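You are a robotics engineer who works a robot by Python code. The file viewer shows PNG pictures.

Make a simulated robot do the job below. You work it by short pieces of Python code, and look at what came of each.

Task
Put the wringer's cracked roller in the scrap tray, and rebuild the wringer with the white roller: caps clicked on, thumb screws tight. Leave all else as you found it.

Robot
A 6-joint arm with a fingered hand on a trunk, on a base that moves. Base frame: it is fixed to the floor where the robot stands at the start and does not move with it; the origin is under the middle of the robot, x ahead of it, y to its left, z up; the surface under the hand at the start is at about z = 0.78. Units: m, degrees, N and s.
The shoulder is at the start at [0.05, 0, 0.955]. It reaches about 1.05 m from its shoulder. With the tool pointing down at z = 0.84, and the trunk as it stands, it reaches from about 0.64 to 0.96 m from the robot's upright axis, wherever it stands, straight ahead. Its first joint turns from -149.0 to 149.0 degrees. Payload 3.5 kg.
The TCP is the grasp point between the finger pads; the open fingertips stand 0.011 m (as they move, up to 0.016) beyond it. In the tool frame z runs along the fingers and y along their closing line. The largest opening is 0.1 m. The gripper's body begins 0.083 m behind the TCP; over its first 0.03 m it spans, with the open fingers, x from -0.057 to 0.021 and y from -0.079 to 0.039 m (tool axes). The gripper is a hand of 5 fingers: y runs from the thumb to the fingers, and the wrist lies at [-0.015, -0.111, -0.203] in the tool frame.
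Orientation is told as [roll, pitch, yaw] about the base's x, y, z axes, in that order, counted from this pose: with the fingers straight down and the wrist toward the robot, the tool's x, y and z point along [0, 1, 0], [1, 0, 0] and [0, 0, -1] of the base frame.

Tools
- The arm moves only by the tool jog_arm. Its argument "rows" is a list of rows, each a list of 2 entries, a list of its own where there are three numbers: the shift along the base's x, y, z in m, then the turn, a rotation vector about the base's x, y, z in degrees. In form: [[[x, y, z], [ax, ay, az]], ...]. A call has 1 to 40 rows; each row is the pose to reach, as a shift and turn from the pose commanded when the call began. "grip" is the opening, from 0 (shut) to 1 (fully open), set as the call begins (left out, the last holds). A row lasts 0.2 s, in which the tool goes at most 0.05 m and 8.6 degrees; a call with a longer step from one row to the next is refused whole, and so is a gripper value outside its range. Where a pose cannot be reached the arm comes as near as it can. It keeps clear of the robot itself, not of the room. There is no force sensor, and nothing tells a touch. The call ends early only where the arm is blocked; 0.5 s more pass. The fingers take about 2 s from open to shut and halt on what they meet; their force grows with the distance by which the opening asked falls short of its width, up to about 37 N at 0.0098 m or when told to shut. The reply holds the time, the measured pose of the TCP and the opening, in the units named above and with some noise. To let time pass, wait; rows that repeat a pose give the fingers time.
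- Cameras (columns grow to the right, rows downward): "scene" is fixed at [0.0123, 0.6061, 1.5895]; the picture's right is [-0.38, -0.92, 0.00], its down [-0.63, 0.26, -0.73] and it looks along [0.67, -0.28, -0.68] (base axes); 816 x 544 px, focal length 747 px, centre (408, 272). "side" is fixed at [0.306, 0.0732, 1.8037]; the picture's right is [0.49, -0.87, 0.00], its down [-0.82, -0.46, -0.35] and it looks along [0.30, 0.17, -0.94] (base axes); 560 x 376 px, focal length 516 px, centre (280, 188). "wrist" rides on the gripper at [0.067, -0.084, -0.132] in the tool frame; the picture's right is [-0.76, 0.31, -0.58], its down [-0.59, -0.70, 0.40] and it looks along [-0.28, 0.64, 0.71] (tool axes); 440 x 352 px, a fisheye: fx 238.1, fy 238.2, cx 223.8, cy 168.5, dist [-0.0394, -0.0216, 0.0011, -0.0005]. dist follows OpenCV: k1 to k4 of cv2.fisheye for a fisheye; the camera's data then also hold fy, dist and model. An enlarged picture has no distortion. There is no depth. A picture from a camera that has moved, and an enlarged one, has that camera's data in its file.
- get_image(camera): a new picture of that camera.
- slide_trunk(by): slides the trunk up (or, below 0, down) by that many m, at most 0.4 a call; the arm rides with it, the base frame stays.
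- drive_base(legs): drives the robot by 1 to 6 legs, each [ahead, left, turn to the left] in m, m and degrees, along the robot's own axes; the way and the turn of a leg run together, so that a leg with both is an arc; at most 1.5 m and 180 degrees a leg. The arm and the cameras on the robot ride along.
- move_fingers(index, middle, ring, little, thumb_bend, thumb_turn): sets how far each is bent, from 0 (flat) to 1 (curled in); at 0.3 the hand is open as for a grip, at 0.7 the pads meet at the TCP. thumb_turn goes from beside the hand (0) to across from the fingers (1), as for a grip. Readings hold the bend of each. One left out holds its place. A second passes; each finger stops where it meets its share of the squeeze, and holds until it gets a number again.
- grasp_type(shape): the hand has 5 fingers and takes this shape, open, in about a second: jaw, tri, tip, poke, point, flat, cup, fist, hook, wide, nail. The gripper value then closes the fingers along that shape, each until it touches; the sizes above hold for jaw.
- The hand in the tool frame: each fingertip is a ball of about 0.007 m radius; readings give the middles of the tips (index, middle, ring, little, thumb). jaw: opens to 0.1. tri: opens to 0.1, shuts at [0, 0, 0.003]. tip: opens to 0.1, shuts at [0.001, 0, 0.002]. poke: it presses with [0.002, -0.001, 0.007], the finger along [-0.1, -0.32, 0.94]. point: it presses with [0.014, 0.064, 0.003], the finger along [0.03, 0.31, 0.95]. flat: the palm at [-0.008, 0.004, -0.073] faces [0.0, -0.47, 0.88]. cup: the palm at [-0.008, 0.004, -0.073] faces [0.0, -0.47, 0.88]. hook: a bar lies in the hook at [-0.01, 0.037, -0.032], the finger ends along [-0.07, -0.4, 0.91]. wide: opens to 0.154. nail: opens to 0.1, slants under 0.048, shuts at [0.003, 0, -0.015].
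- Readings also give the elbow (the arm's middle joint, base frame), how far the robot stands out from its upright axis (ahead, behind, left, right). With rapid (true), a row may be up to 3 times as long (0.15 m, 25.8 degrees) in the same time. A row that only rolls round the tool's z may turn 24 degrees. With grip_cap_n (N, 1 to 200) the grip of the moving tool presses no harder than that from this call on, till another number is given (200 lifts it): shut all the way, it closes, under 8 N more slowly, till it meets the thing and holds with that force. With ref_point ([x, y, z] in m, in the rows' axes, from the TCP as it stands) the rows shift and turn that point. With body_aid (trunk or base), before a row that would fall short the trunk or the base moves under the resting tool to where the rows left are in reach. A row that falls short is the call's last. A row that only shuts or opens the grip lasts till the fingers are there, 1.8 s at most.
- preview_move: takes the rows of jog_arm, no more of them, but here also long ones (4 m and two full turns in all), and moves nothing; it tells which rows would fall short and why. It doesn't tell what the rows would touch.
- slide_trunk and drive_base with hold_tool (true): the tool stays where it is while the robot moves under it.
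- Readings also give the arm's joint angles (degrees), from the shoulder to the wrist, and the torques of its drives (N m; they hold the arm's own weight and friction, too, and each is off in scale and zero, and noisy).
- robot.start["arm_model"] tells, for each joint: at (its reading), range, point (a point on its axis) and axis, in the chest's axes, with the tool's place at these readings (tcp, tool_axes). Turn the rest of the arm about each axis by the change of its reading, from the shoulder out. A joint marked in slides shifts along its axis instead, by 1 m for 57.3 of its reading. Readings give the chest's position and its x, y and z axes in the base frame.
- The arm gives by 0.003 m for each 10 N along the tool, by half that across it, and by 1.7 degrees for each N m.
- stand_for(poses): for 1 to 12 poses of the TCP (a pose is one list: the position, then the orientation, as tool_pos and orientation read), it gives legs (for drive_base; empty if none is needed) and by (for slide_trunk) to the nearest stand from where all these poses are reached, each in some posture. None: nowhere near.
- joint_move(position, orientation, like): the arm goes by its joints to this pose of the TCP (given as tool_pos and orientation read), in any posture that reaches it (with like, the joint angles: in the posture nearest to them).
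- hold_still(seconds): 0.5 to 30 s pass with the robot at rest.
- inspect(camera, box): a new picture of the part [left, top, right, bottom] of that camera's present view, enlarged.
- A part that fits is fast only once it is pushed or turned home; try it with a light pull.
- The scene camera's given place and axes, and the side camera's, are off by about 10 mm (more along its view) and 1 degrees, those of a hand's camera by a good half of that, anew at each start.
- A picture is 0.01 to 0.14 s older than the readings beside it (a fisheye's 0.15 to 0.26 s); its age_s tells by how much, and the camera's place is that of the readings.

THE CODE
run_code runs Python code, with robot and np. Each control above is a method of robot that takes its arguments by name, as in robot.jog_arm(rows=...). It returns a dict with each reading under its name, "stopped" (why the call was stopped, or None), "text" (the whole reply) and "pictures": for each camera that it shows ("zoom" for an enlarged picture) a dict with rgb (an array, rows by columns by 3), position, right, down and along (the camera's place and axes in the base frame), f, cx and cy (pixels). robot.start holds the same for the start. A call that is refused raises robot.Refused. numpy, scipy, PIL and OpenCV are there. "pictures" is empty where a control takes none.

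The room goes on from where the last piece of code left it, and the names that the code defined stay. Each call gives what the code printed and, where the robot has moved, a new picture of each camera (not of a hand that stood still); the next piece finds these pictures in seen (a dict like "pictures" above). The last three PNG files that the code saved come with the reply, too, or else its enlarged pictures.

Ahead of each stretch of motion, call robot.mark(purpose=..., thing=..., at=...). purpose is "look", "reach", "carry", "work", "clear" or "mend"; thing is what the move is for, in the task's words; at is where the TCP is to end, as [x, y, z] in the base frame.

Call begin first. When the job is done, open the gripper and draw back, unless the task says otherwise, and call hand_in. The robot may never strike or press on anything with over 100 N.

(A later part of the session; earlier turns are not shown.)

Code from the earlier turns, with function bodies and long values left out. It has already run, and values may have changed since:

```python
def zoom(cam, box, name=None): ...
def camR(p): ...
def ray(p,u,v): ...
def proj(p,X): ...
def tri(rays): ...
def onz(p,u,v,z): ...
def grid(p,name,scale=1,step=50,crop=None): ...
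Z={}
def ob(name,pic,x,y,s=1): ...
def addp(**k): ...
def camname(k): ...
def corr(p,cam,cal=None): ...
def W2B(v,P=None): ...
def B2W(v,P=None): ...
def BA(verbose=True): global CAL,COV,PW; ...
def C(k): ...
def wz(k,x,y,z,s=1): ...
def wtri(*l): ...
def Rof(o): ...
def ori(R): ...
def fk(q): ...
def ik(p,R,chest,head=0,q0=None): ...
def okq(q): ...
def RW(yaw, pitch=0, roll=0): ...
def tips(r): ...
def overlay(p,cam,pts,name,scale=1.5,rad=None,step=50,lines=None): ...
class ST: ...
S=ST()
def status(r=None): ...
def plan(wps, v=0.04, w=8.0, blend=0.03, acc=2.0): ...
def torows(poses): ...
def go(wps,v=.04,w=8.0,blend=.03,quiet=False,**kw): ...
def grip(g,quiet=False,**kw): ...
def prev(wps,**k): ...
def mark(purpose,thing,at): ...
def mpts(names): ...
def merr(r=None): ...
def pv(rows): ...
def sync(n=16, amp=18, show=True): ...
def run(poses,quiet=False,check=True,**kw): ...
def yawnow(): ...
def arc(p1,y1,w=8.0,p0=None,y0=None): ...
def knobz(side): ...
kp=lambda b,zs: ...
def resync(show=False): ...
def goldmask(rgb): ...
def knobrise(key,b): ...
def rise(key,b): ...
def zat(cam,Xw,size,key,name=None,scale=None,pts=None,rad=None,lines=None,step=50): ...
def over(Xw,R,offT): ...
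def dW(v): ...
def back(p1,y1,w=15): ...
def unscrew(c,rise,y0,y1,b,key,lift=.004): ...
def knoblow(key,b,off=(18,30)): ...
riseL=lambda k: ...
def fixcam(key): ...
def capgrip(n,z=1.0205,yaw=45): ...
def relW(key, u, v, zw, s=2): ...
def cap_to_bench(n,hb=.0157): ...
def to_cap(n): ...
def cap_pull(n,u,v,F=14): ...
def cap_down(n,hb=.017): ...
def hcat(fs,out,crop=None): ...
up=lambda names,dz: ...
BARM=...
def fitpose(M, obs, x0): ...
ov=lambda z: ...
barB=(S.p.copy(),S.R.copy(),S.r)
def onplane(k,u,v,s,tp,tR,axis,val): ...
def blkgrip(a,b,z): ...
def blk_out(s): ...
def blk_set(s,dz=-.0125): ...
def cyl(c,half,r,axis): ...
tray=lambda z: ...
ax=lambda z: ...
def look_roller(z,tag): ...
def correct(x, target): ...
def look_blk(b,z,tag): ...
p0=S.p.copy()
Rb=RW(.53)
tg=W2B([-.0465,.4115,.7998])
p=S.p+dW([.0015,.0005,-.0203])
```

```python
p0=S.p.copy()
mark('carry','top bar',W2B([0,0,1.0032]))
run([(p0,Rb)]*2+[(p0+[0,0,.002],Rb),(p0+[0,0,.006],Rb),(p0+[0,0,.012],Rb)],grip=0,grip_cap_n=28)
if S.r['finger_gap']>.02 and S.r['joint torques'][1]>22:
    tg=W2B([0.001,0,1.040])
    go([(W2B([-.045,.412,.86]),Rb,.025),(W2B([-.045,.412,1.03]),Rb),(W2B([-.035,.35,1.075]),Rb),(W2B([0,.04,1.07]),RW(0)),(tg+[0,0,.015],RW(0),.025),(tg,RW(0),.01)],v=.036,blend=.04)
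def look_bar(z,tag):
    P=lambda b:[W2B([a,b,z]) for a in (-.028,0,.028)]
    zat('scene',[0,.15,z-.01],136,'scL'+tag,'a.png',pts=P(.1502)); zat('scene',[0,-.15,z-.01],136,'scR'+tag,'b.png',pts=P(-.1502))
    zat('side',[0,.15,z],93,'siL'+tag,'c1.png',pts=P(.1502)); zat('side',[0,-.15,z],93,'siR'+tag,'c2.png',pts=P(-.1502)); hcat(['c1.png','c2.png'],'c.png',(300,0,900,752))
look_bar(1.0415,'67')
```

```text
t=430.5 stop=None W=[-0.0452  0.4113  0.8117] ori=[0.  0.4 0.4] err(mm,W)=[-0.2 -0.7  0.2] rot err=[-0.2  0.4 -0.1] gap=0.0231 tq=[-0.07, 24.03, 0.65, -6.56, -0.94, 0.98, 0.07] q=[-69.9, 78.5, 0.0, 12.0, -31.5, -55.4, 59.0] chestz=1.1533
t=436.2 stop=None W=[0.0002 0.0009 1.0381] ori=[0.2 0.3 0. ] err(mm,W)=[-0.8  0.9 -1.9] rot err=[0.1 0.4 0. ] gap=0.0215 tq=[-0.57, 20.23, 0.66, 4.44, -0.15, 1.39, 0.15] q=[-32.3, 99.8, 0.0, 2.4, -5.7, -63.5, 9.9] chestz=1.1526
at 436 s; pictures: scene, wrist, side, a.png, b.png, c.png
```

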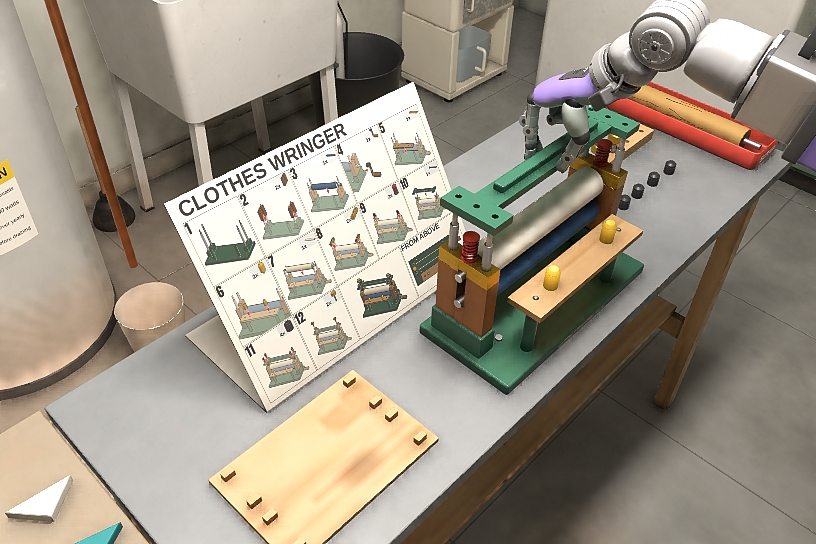

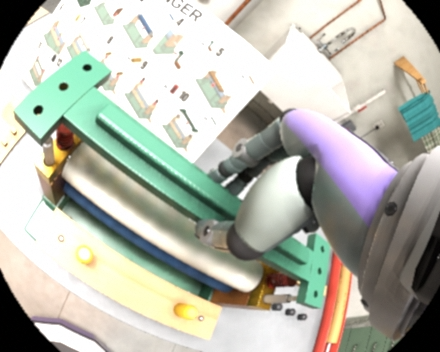

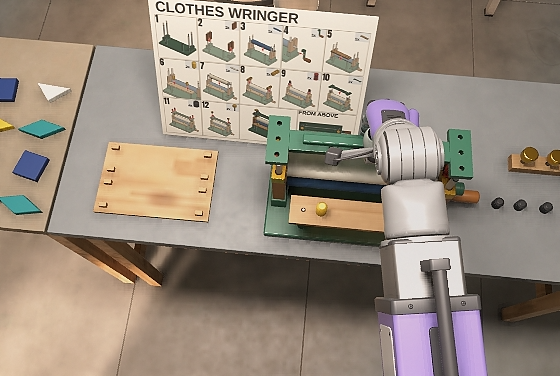

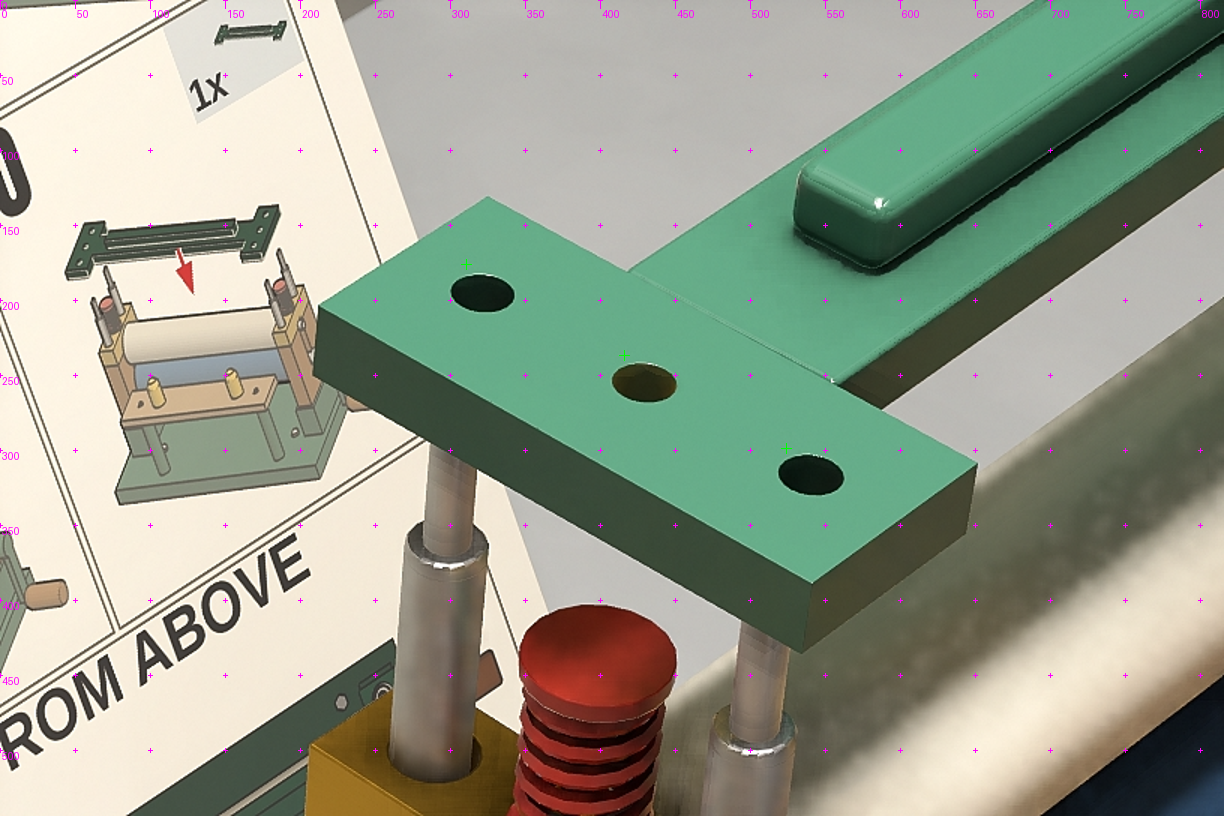

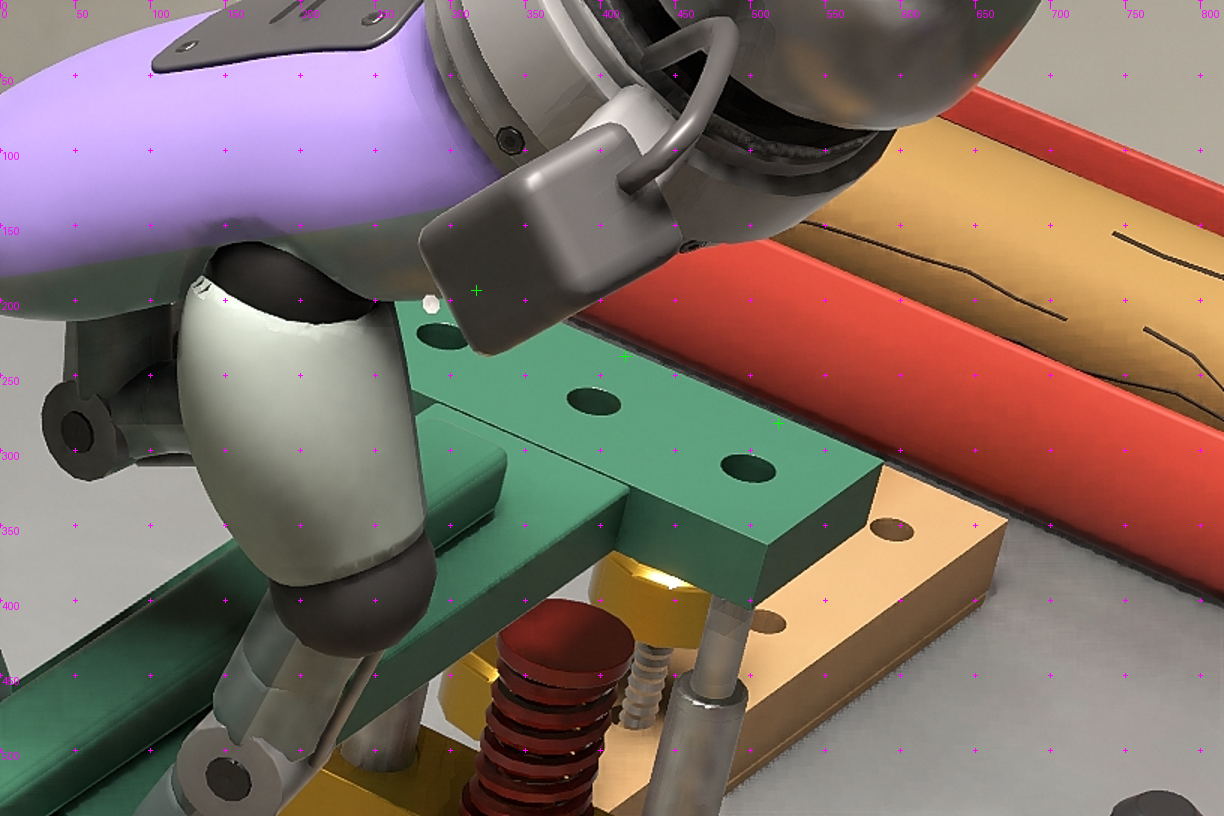

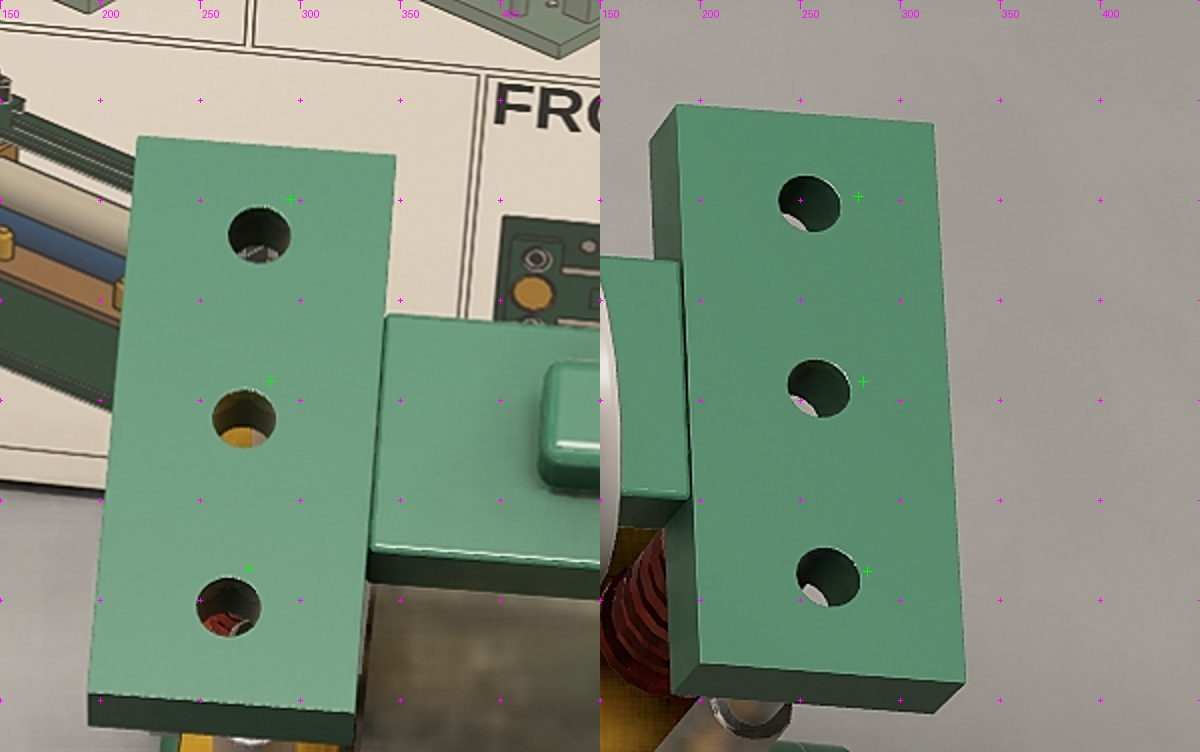

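```python
def barfit(tag,scL,scR,siL,siR,z):
    obs=[]
    for k,l,names,s,off in (('scL',scL,('hLF','hL','hLN'),1.5,0),('scR',scR,('hRF','hR','hRN'),1.5,0),('siL',siL,('hLF','hL','hLN'),2,300),('siR',siR,('hRF','hR','hRN'),2,-300)):
        for n,uv in zip(names,l):
            if uv: obs.append((n,k+tag,uv[0]+off,uv[1],s))
    print('L',wtri(('scL'+tag,*scL[1],1.5),('siL'+tag,siL[1][0]+300,siL[1][1],2)),'R',wtri(('scR'+tag,*scR[1],1.5),('siR'+tag,siR[1][0]-300,siR[1][1],2)))
    return fitpose(BARM,obs,[0,0,z])
x=barfit('67',[(482,293),(644,382),(811,474)],[(443,335),(594,401),(748,468)],[(259,234),(244,418),(228,606)],[(809,204),(819,388),(828,577)],1.04)
```

```text
L (array([-0.006 ,  0.1532,  1.0419]), array([0., 0.])) R (array([ 0.002 , -0.1467,  1.0341]), array([0.1, 0.1]))
pose [-0.002   0.0033  1.0381] [ 1.48 -0.22  1.5 ] rms px 0.23
at 436 s; pictures: none, as the robot has not moved
```

```python
p,R=correct(x,[0,0,1.0345])
pa,Ra=correct(x,[0,0,1.0375])
go([(pa,R,.003),(p,R,.003)],w=.8,blend=.001)
look_bar(1.0345,'68')
```

```text
t=437.7 stop=None W=[ 0.0028 -0.0032  1.0373] ori=[-1.4  0.6 -1.2] err(mm,W)=[-0.2  0.2  0.8] rot err=[-0.1  0.4  0.3] gap=0.0222 tq=[0.21, 19.76, -0.03, 4.68, -0.24, 1.59, 0.09] q=[-32.8, 99.7, 0.0, 2.6, -8.2, -64.0, 11.4] chestz=1.1526
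at 438 s; pictures: scene, wrist, side, a.png, b.png, c.png
```

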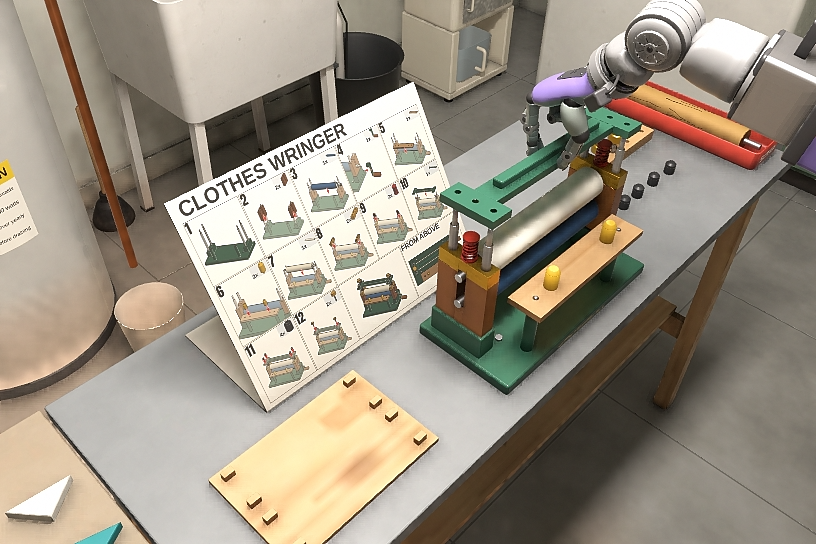

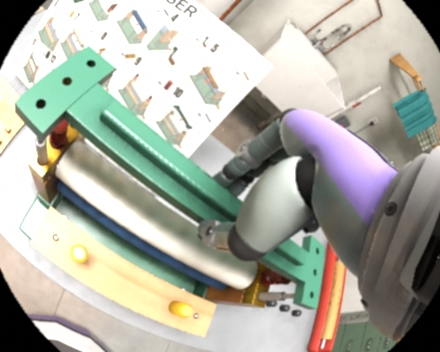

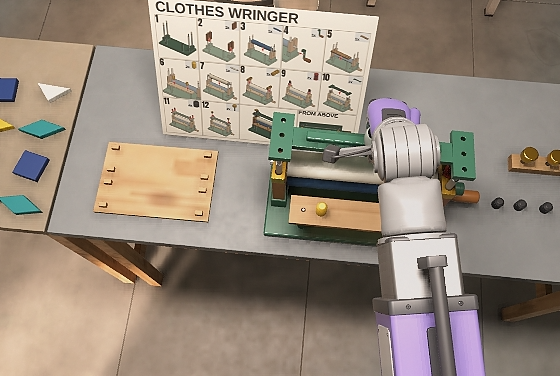

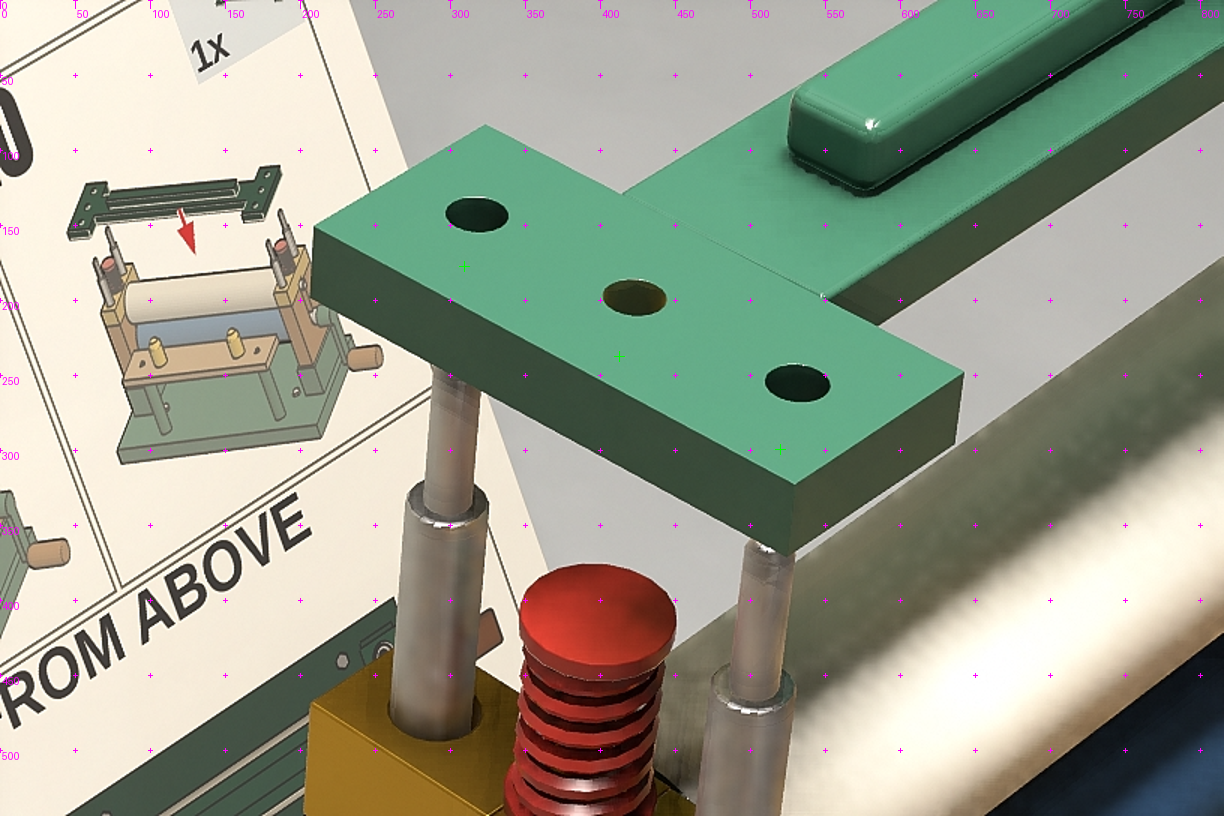

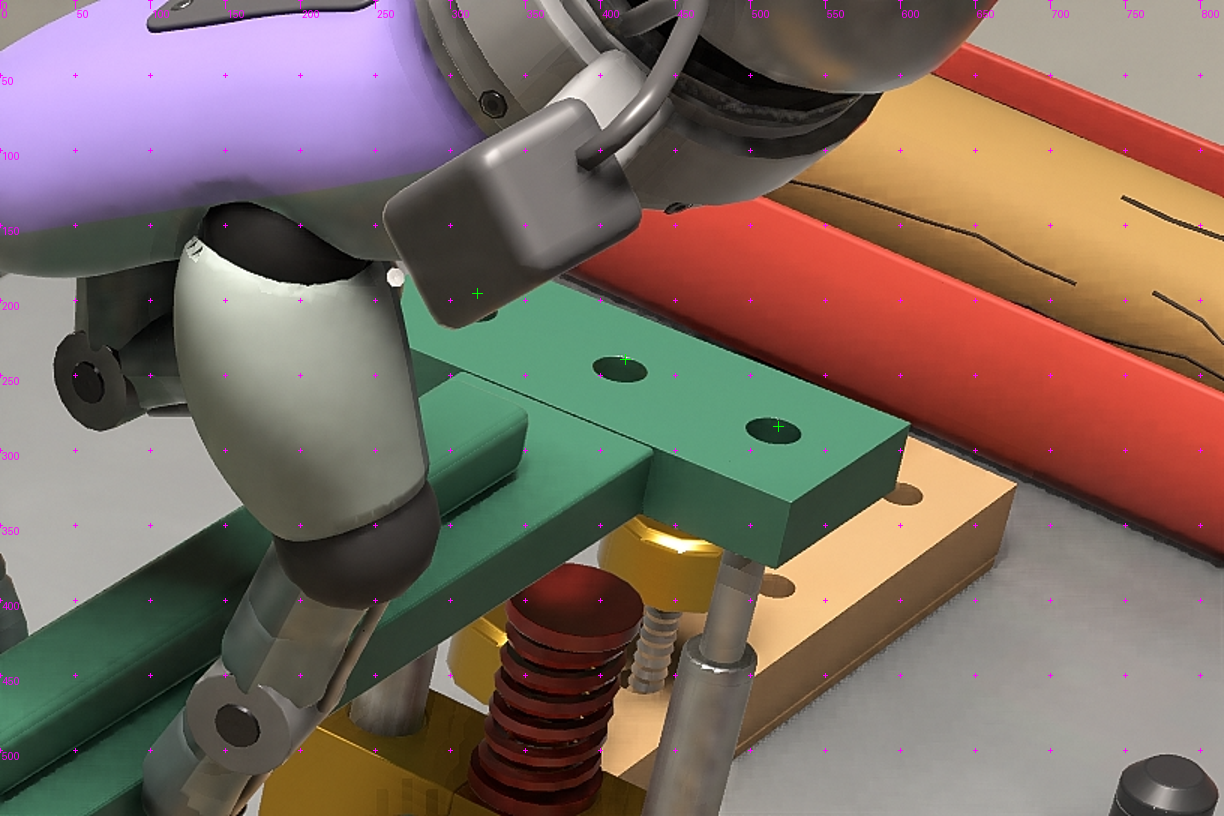

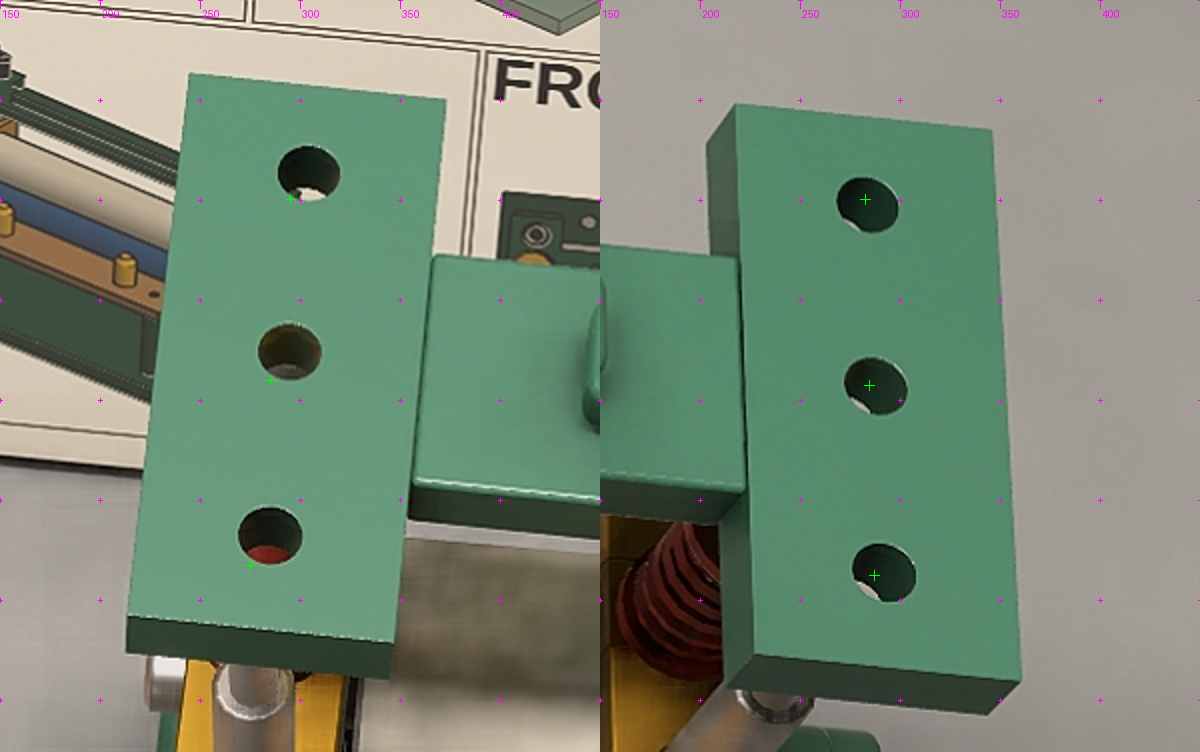

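```python
x=barfit('68',[(477,214),(634,297),(797,382)],[None,(620,368),(773,430)],[(309,173),(290,351),(270,535)],[(867,205),(876,386),(884,573)],1.04)
print(S.r['fingertips'], S.log[-2][2]['fingertips'])
zat('scene',[0,0,1.04],110,'scM68','a.png',pts=list(tips(S.r)))
zat('wrist',[0,0,1.04],150,'wM68','b.png',pts=list(tips(S.r)))
```

```text
L (array([0.0006, 0.1476, 1.0428]), array([0., 0.])) R (array([ 0.0015, -0.1521,  1.0314]), array([0., 0.]))
pose [ 0.001  -0.0022  1.0371] [2.22 2.25 0.24] rms px 0.25
[[0.0061, 0.0208, 0.004], [-0.0077, 0.022, 0.004], [-0.023, -0.0198, -0.0552], [-0.0322, -0.0172, -0.0643], [-0.0004, -0.0224, 0.0027]] [[0.0121, 0.0194, 0.0037], [-0.0069, 0.0207, 0.0042], [-0.023, -0.0198, -0.0552], [-0.0322, -0.0172, -0.0643], [0.0023, -0.0243, 0.0033]]
at 438 s; pictures: a.png, b.png
```

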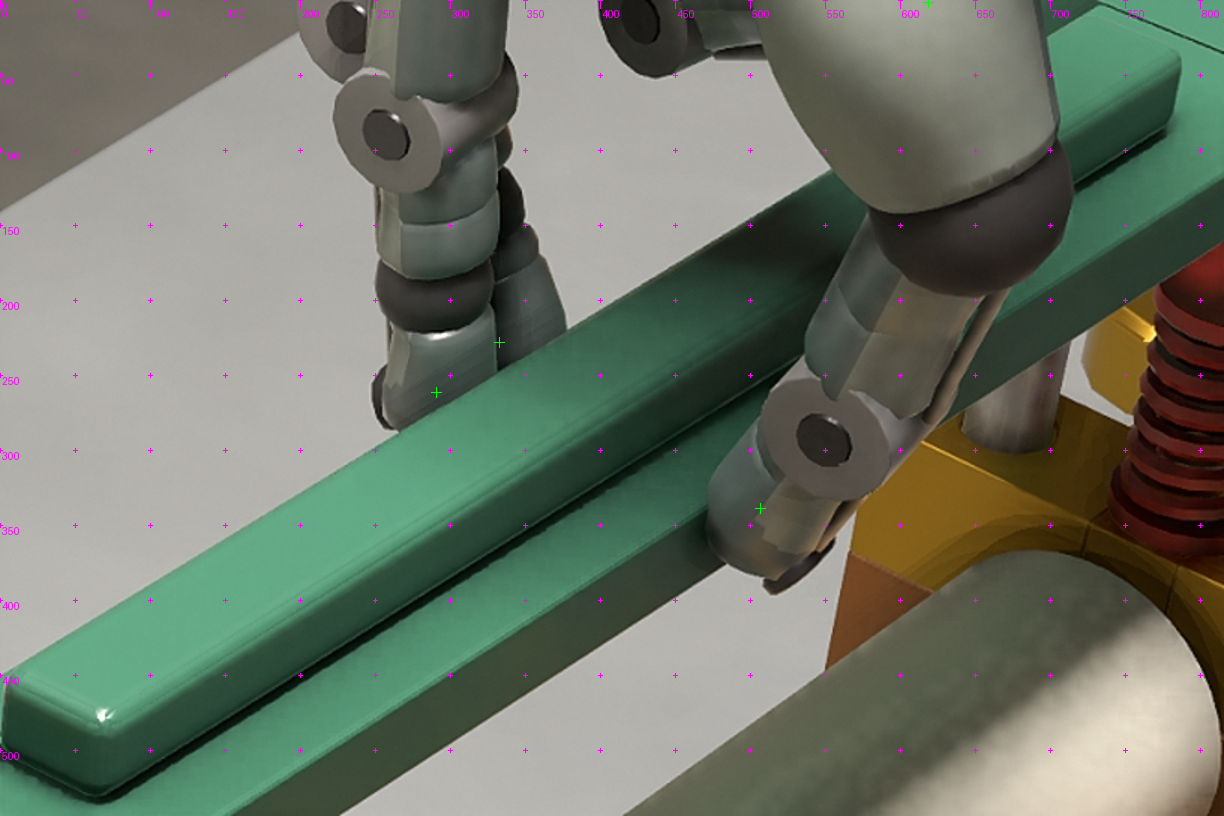

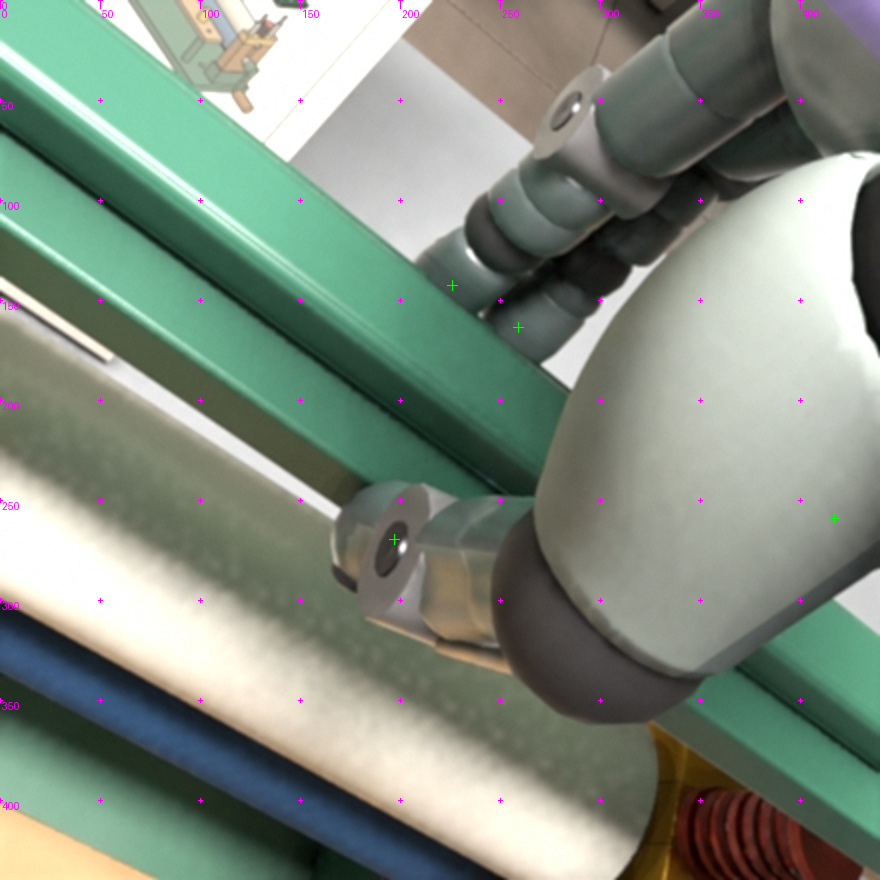

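```python
p,R=correct(x,[0,0,1.036])
go([(p,R,.002)],w=.8)
print(S.r['fingertips'])
look_bar(1.036,'69')
```

```text
t=439.0 stop=None W=[ 0.002  -0.002   1.0356] ori=[-3.6 -1.5 -1.6] err(mm,W)=[ 0.  -0.8  0. ] rot err=[-0.2  0.6  0.1] gap=0.0216 tq=[-0.93, 20.01, 0.67, 4.87, -0.46, 1.48, 0.23] q=[-34.0, 99.3, 0.0, 2.3, -11.7, -62.3, 13.0] chestz=1.1526
[[0.0099, 0.0201, 0.0042], [-0.006, 0.023, 0.0047], [-0.023, -0.0198, -0.0552], [-0.0322, -0.0172, -0.0643], [-0.0023, -0.0232, 0.0035]]
at 439 s; pictures: scene, wrist, side, a.png, b.png, c.png
```

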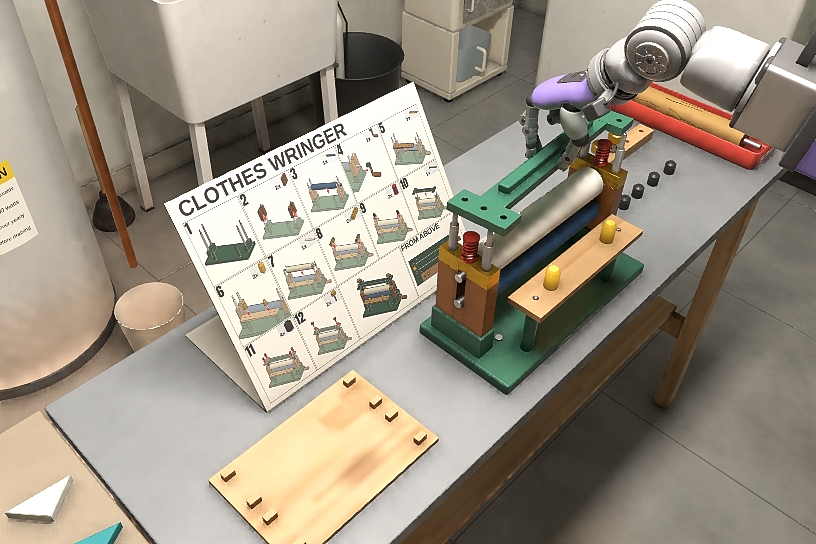

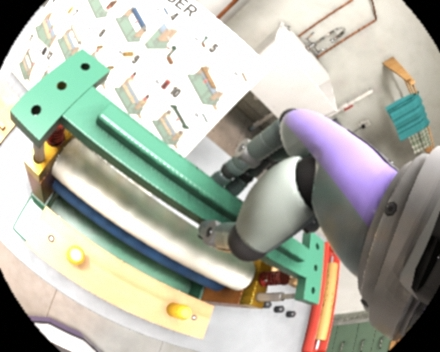

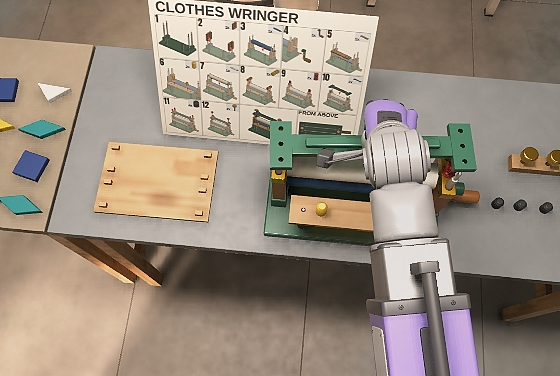

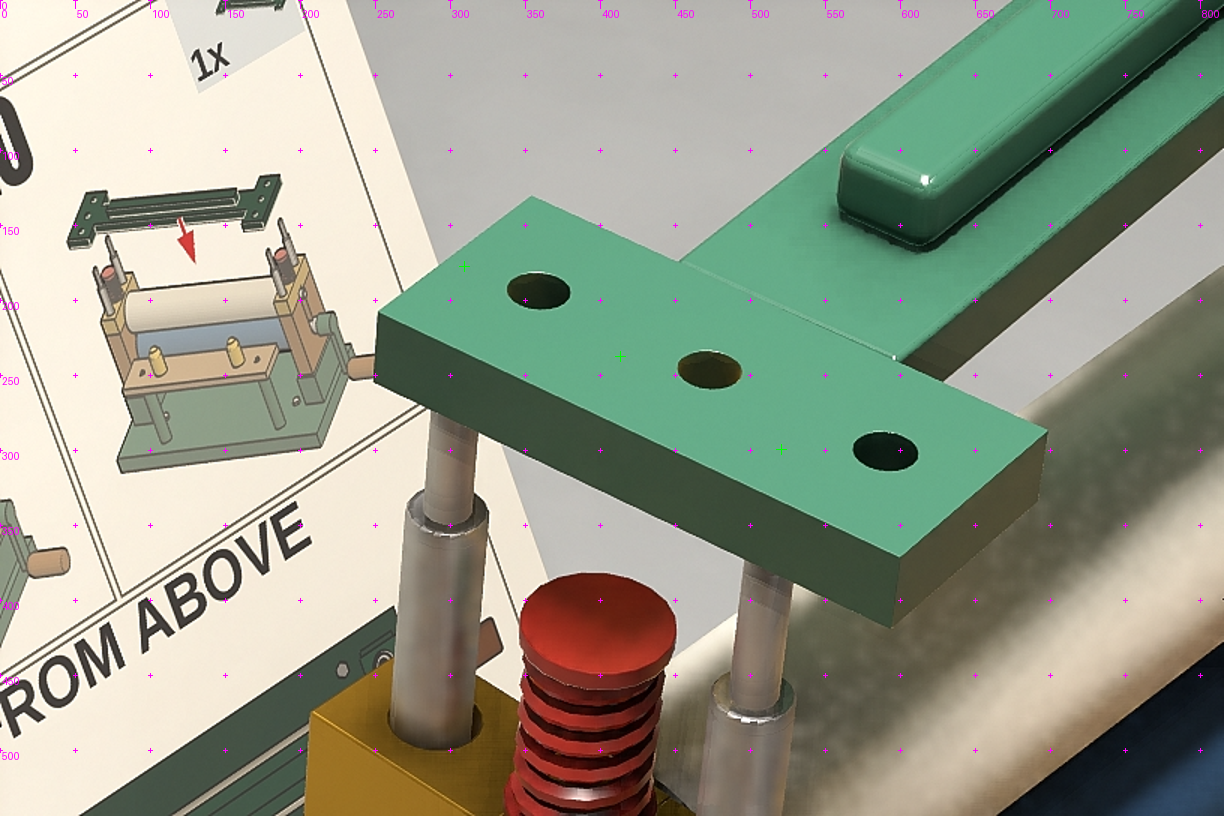

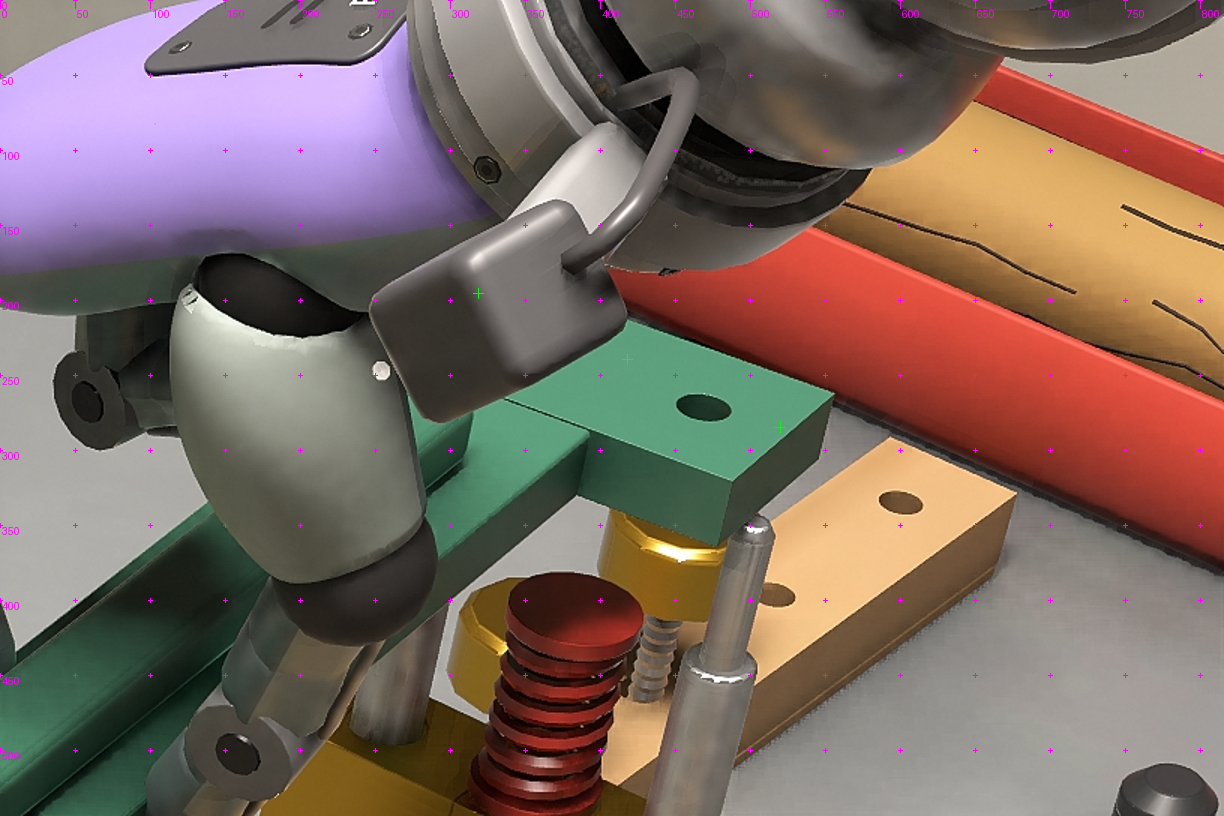

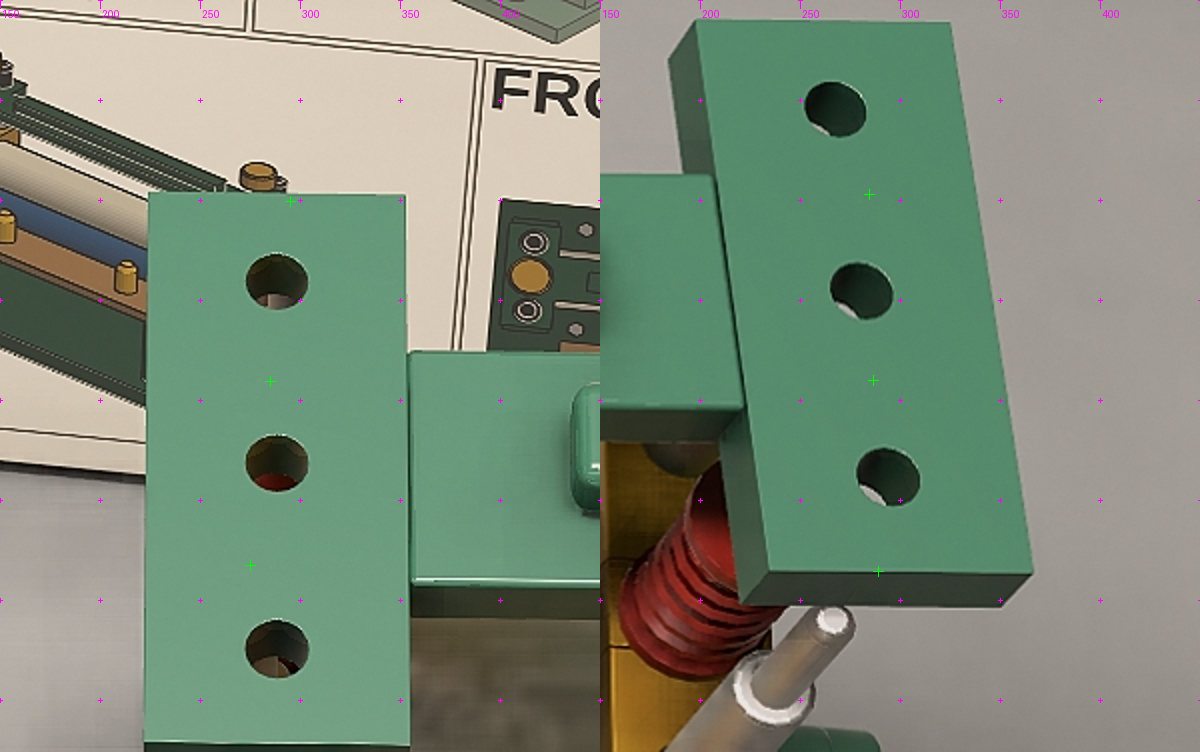

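```python
import time
x=fitpose(BARM,[('hLF','scL69',538,290,1.5),('hL','scL69',709,369,1.5),('hLN','scL69',885,451,1.5),('hRN','scR69',704,407,1.5),('hLF','siL69',577,281,2),('hL','siL69',577,463,2),('hLN','siL69',577,648,2),('hRF','siR69',535,109,2),('hR','siR69',561,290,2),('hRN','siR69',588,477,2)],[0,0,1.036])
def holes(key):
    # dark hole blobs in a side zoom, in displayed px
    im=Z[key]['rgb'].astype(float); g=im[...,1]; m=(g<70).astype(np.uint8)
    import cv2
    n,lab,st,c=cv2.connectedComponentsWithStats(m); return [np.round(c[i]*2,1) for i in range(1,n) if 300<st[i,4]<1100 and .7<st[i,2]/st[i,3]<1.5]
print(holes('siR69'))
for i in range(4):
    time.sleep(.5); zat('side',[0,-.15,1.036],93,'siRt'); print(holes('siRt'), robot.get_image(camera='side').get('clock'))
for i,(p,R,r) in enumerate(S.log):
    if i in range(103,110) or i>=len(S.log)-6: print(i,r['clock'],r['finger_gap'],r['bend'],[r['fingertips'][k] for k in (0,1,4)])
```

```text
pose [ 0.0009 -0.0012  1.0358] [1.56 1.05 5.52] rms px 1.17
[array([534.8, 107.8]), array([561.3, 289.4]), array([588.6, 475.1])]
[array([534.8, 107.8]), array([561.3, 289.4]), array([588.6, 475.1])] None
[array([534.8, 107.8]), array([561.3, 289.4]), array([588.6, 475.1])] None
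[array([534.8, 107.8]), array([561.3, 289.4]), array([588.5, 475.1])] None
[array([534.8, 107.8]), array([561.3, 289.4]), array([588.6, 475.1])] None
103 293.7 0.0557 [0.48, 0.48, 0.94, 0.96, 0.47, 1.0] [[0.0081, 0.0355, 0.0044], [-0.0082, 0.0349, 0.0039], [0.0, -0.0354, 0.0033]]
104 294.6 0.0426 [0.56, 0.55, 0.94, 0.96, 0.51, 1.0] [[0.0079, 0.0245, 0.0034], [-0.0089, 0.025, 0.0044], [0.0001, -0.031, 0.0032]]
105 295.5 0.0344 [0.55, 0.55, 0.94, 0.96, 0.57, 1.0] [[0.0091, 0.0254, 0.0043], [-0.0084, 0.0257, 0.004], [0.0, -0.023, 0.004]]
106 297.0 0.0271 [0.57, 0.57, 1.0, 1.0, 0.59, 1.0] [[0.0077, 0.0244, 0.0042], [-0.0086, 0.024, 0.0045], [-0.0007, -0.0206, 0.0024]]
107 298.8 0.0271 [0.57, 0.57, 1.0, 1.0, 0.59, 1.0] [[0.0077, 0.0244, 0.0042], [-0.0086, 0.024, 0.0045], [-0.0007, -0.0206, 0.0024]]
108 303.3 0.0271 [0.57, 0.57, 1.0, 1.0, 0.59, 1.0] [[0.0077, 0.0244, 0.0042], [-0.0084, 0.023, 0.0043], [-0.0007, -0.0206, 0.0024]]
109 304.8 0.027 [0.57, 0.57, 1.0, 1.0, 0.59, 1.0] [[0.0077, 0.0232, 0.0041], [-0.0082, 0.0233, 0.005], [-0.0006, -0.0205, 0.003]]
159 427.3 0.0587 [0.47, 0.48, 0.94, 0.96, 0.47, 1.0] [[0.009, 0.034, 0.0043], [-0.0089, 0.0335, 0.0044], [-0.0006, -0.0351, 0.0023]]
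160 428.8 0.0326 [0.56, 0.56, 0.94, 0.96, 0.56, 1.0] [[0.0095, 0.0228, 0.0043], [-0.0087, 0.0247, 0.0044], [0.0, -0.0293, 0.0047]]
161 430.5 0.0231 [0.57, 0.59, 1.0, 1.0, 0.58, 1.0] [[0.0097, 0.0211, 0.0037], [-0.0103, 0.0223, 0.0021], [0.0004, -0.0232, 0.0028]]
162 436.2 0.0215 [0.57, 0.59, 1.0, 1.0, 0.58, 1.0] [[0.0121, 0.0194, 0.0037], [-0.0069, 0.0207, 0.0042], [0.0023, -0.0243, 0.0033]]
163 437.7 0.0222 [0.58, 0.58, 1.0, 1.0, 0.58, 1.0] [[0.0061, 0.0208, 0.004], [-0.0077, 0.022, 0.004], [-0.0004, -0.0224, 0.0027]]
164 439.0 0.0216 [0.58, 0.57, 1.0, 1.0, 0.58, 1.0] [[0.0099, 0.0201, 0.0042], [-0.006, 0.023, 0.0047], [-0.0023, -0.0232, 0.0035]]
at 439 s; pictures: 1700_zoom.png, 1703_zoom.png, 1706_zoom.png
```

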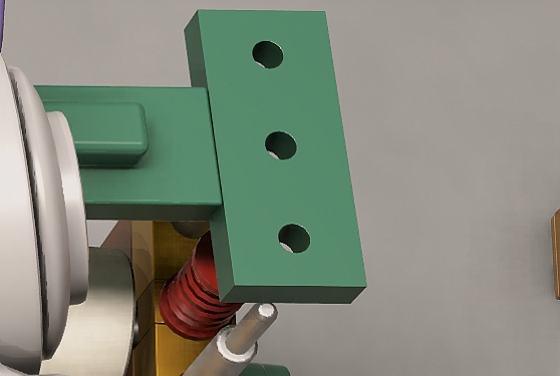

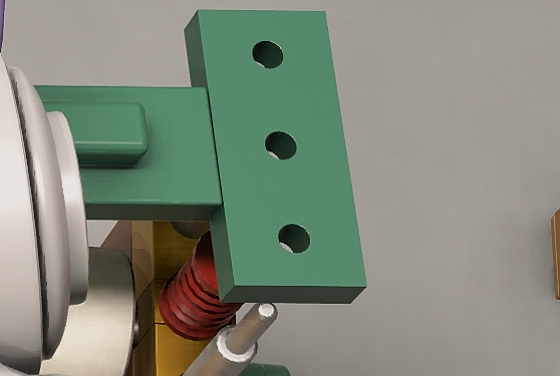

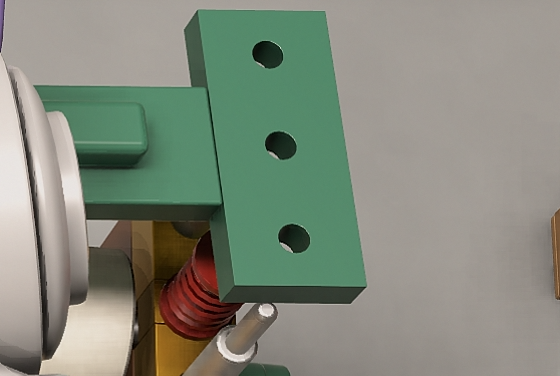

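```python
mark('mend','top bar',S.p+[0,0,.006])
p0=S.p.copy()
run([(p0+[0,0,.003],S.R),(p0+[0,0,.006],S.R),(p0+[0,0,.006],S.R),(p0+[0,0,.006],S.R)],grip_cap_n=18)
print(S.r['bend'],[S.r['fingertips'][k] for k in (0,1,4)])
look_bar(1.042,'70')
```

```text
t=440.1 stop=None W=[ 0.0024 -0.002   1.0417] ori=[-3.7 -1.5 -1.7] err(mm,W)=[ 0.5 -0.9  0.1] rot err=[-0.3  0.5  0. ] gap=0.0237 tq=[0.12, 19.99, -0.36, 5.12, -0.28, 1.52, 0.16] q=[-34.0, 99.9, 0.0, 2.4, -11.7, -62.9, 12.9] chestz=1.1526
[0.58, 0.58, 1.0, 1.0, 0.58, 1.0] [[0.008, 0.0196, 0.0044], [-0.0086, 0.0214, 0.0035], [0.0001, -0.0245, 0.0025]]
at 440 s; pictures: scene, wrist, side, a.png, b.png, c.png
```

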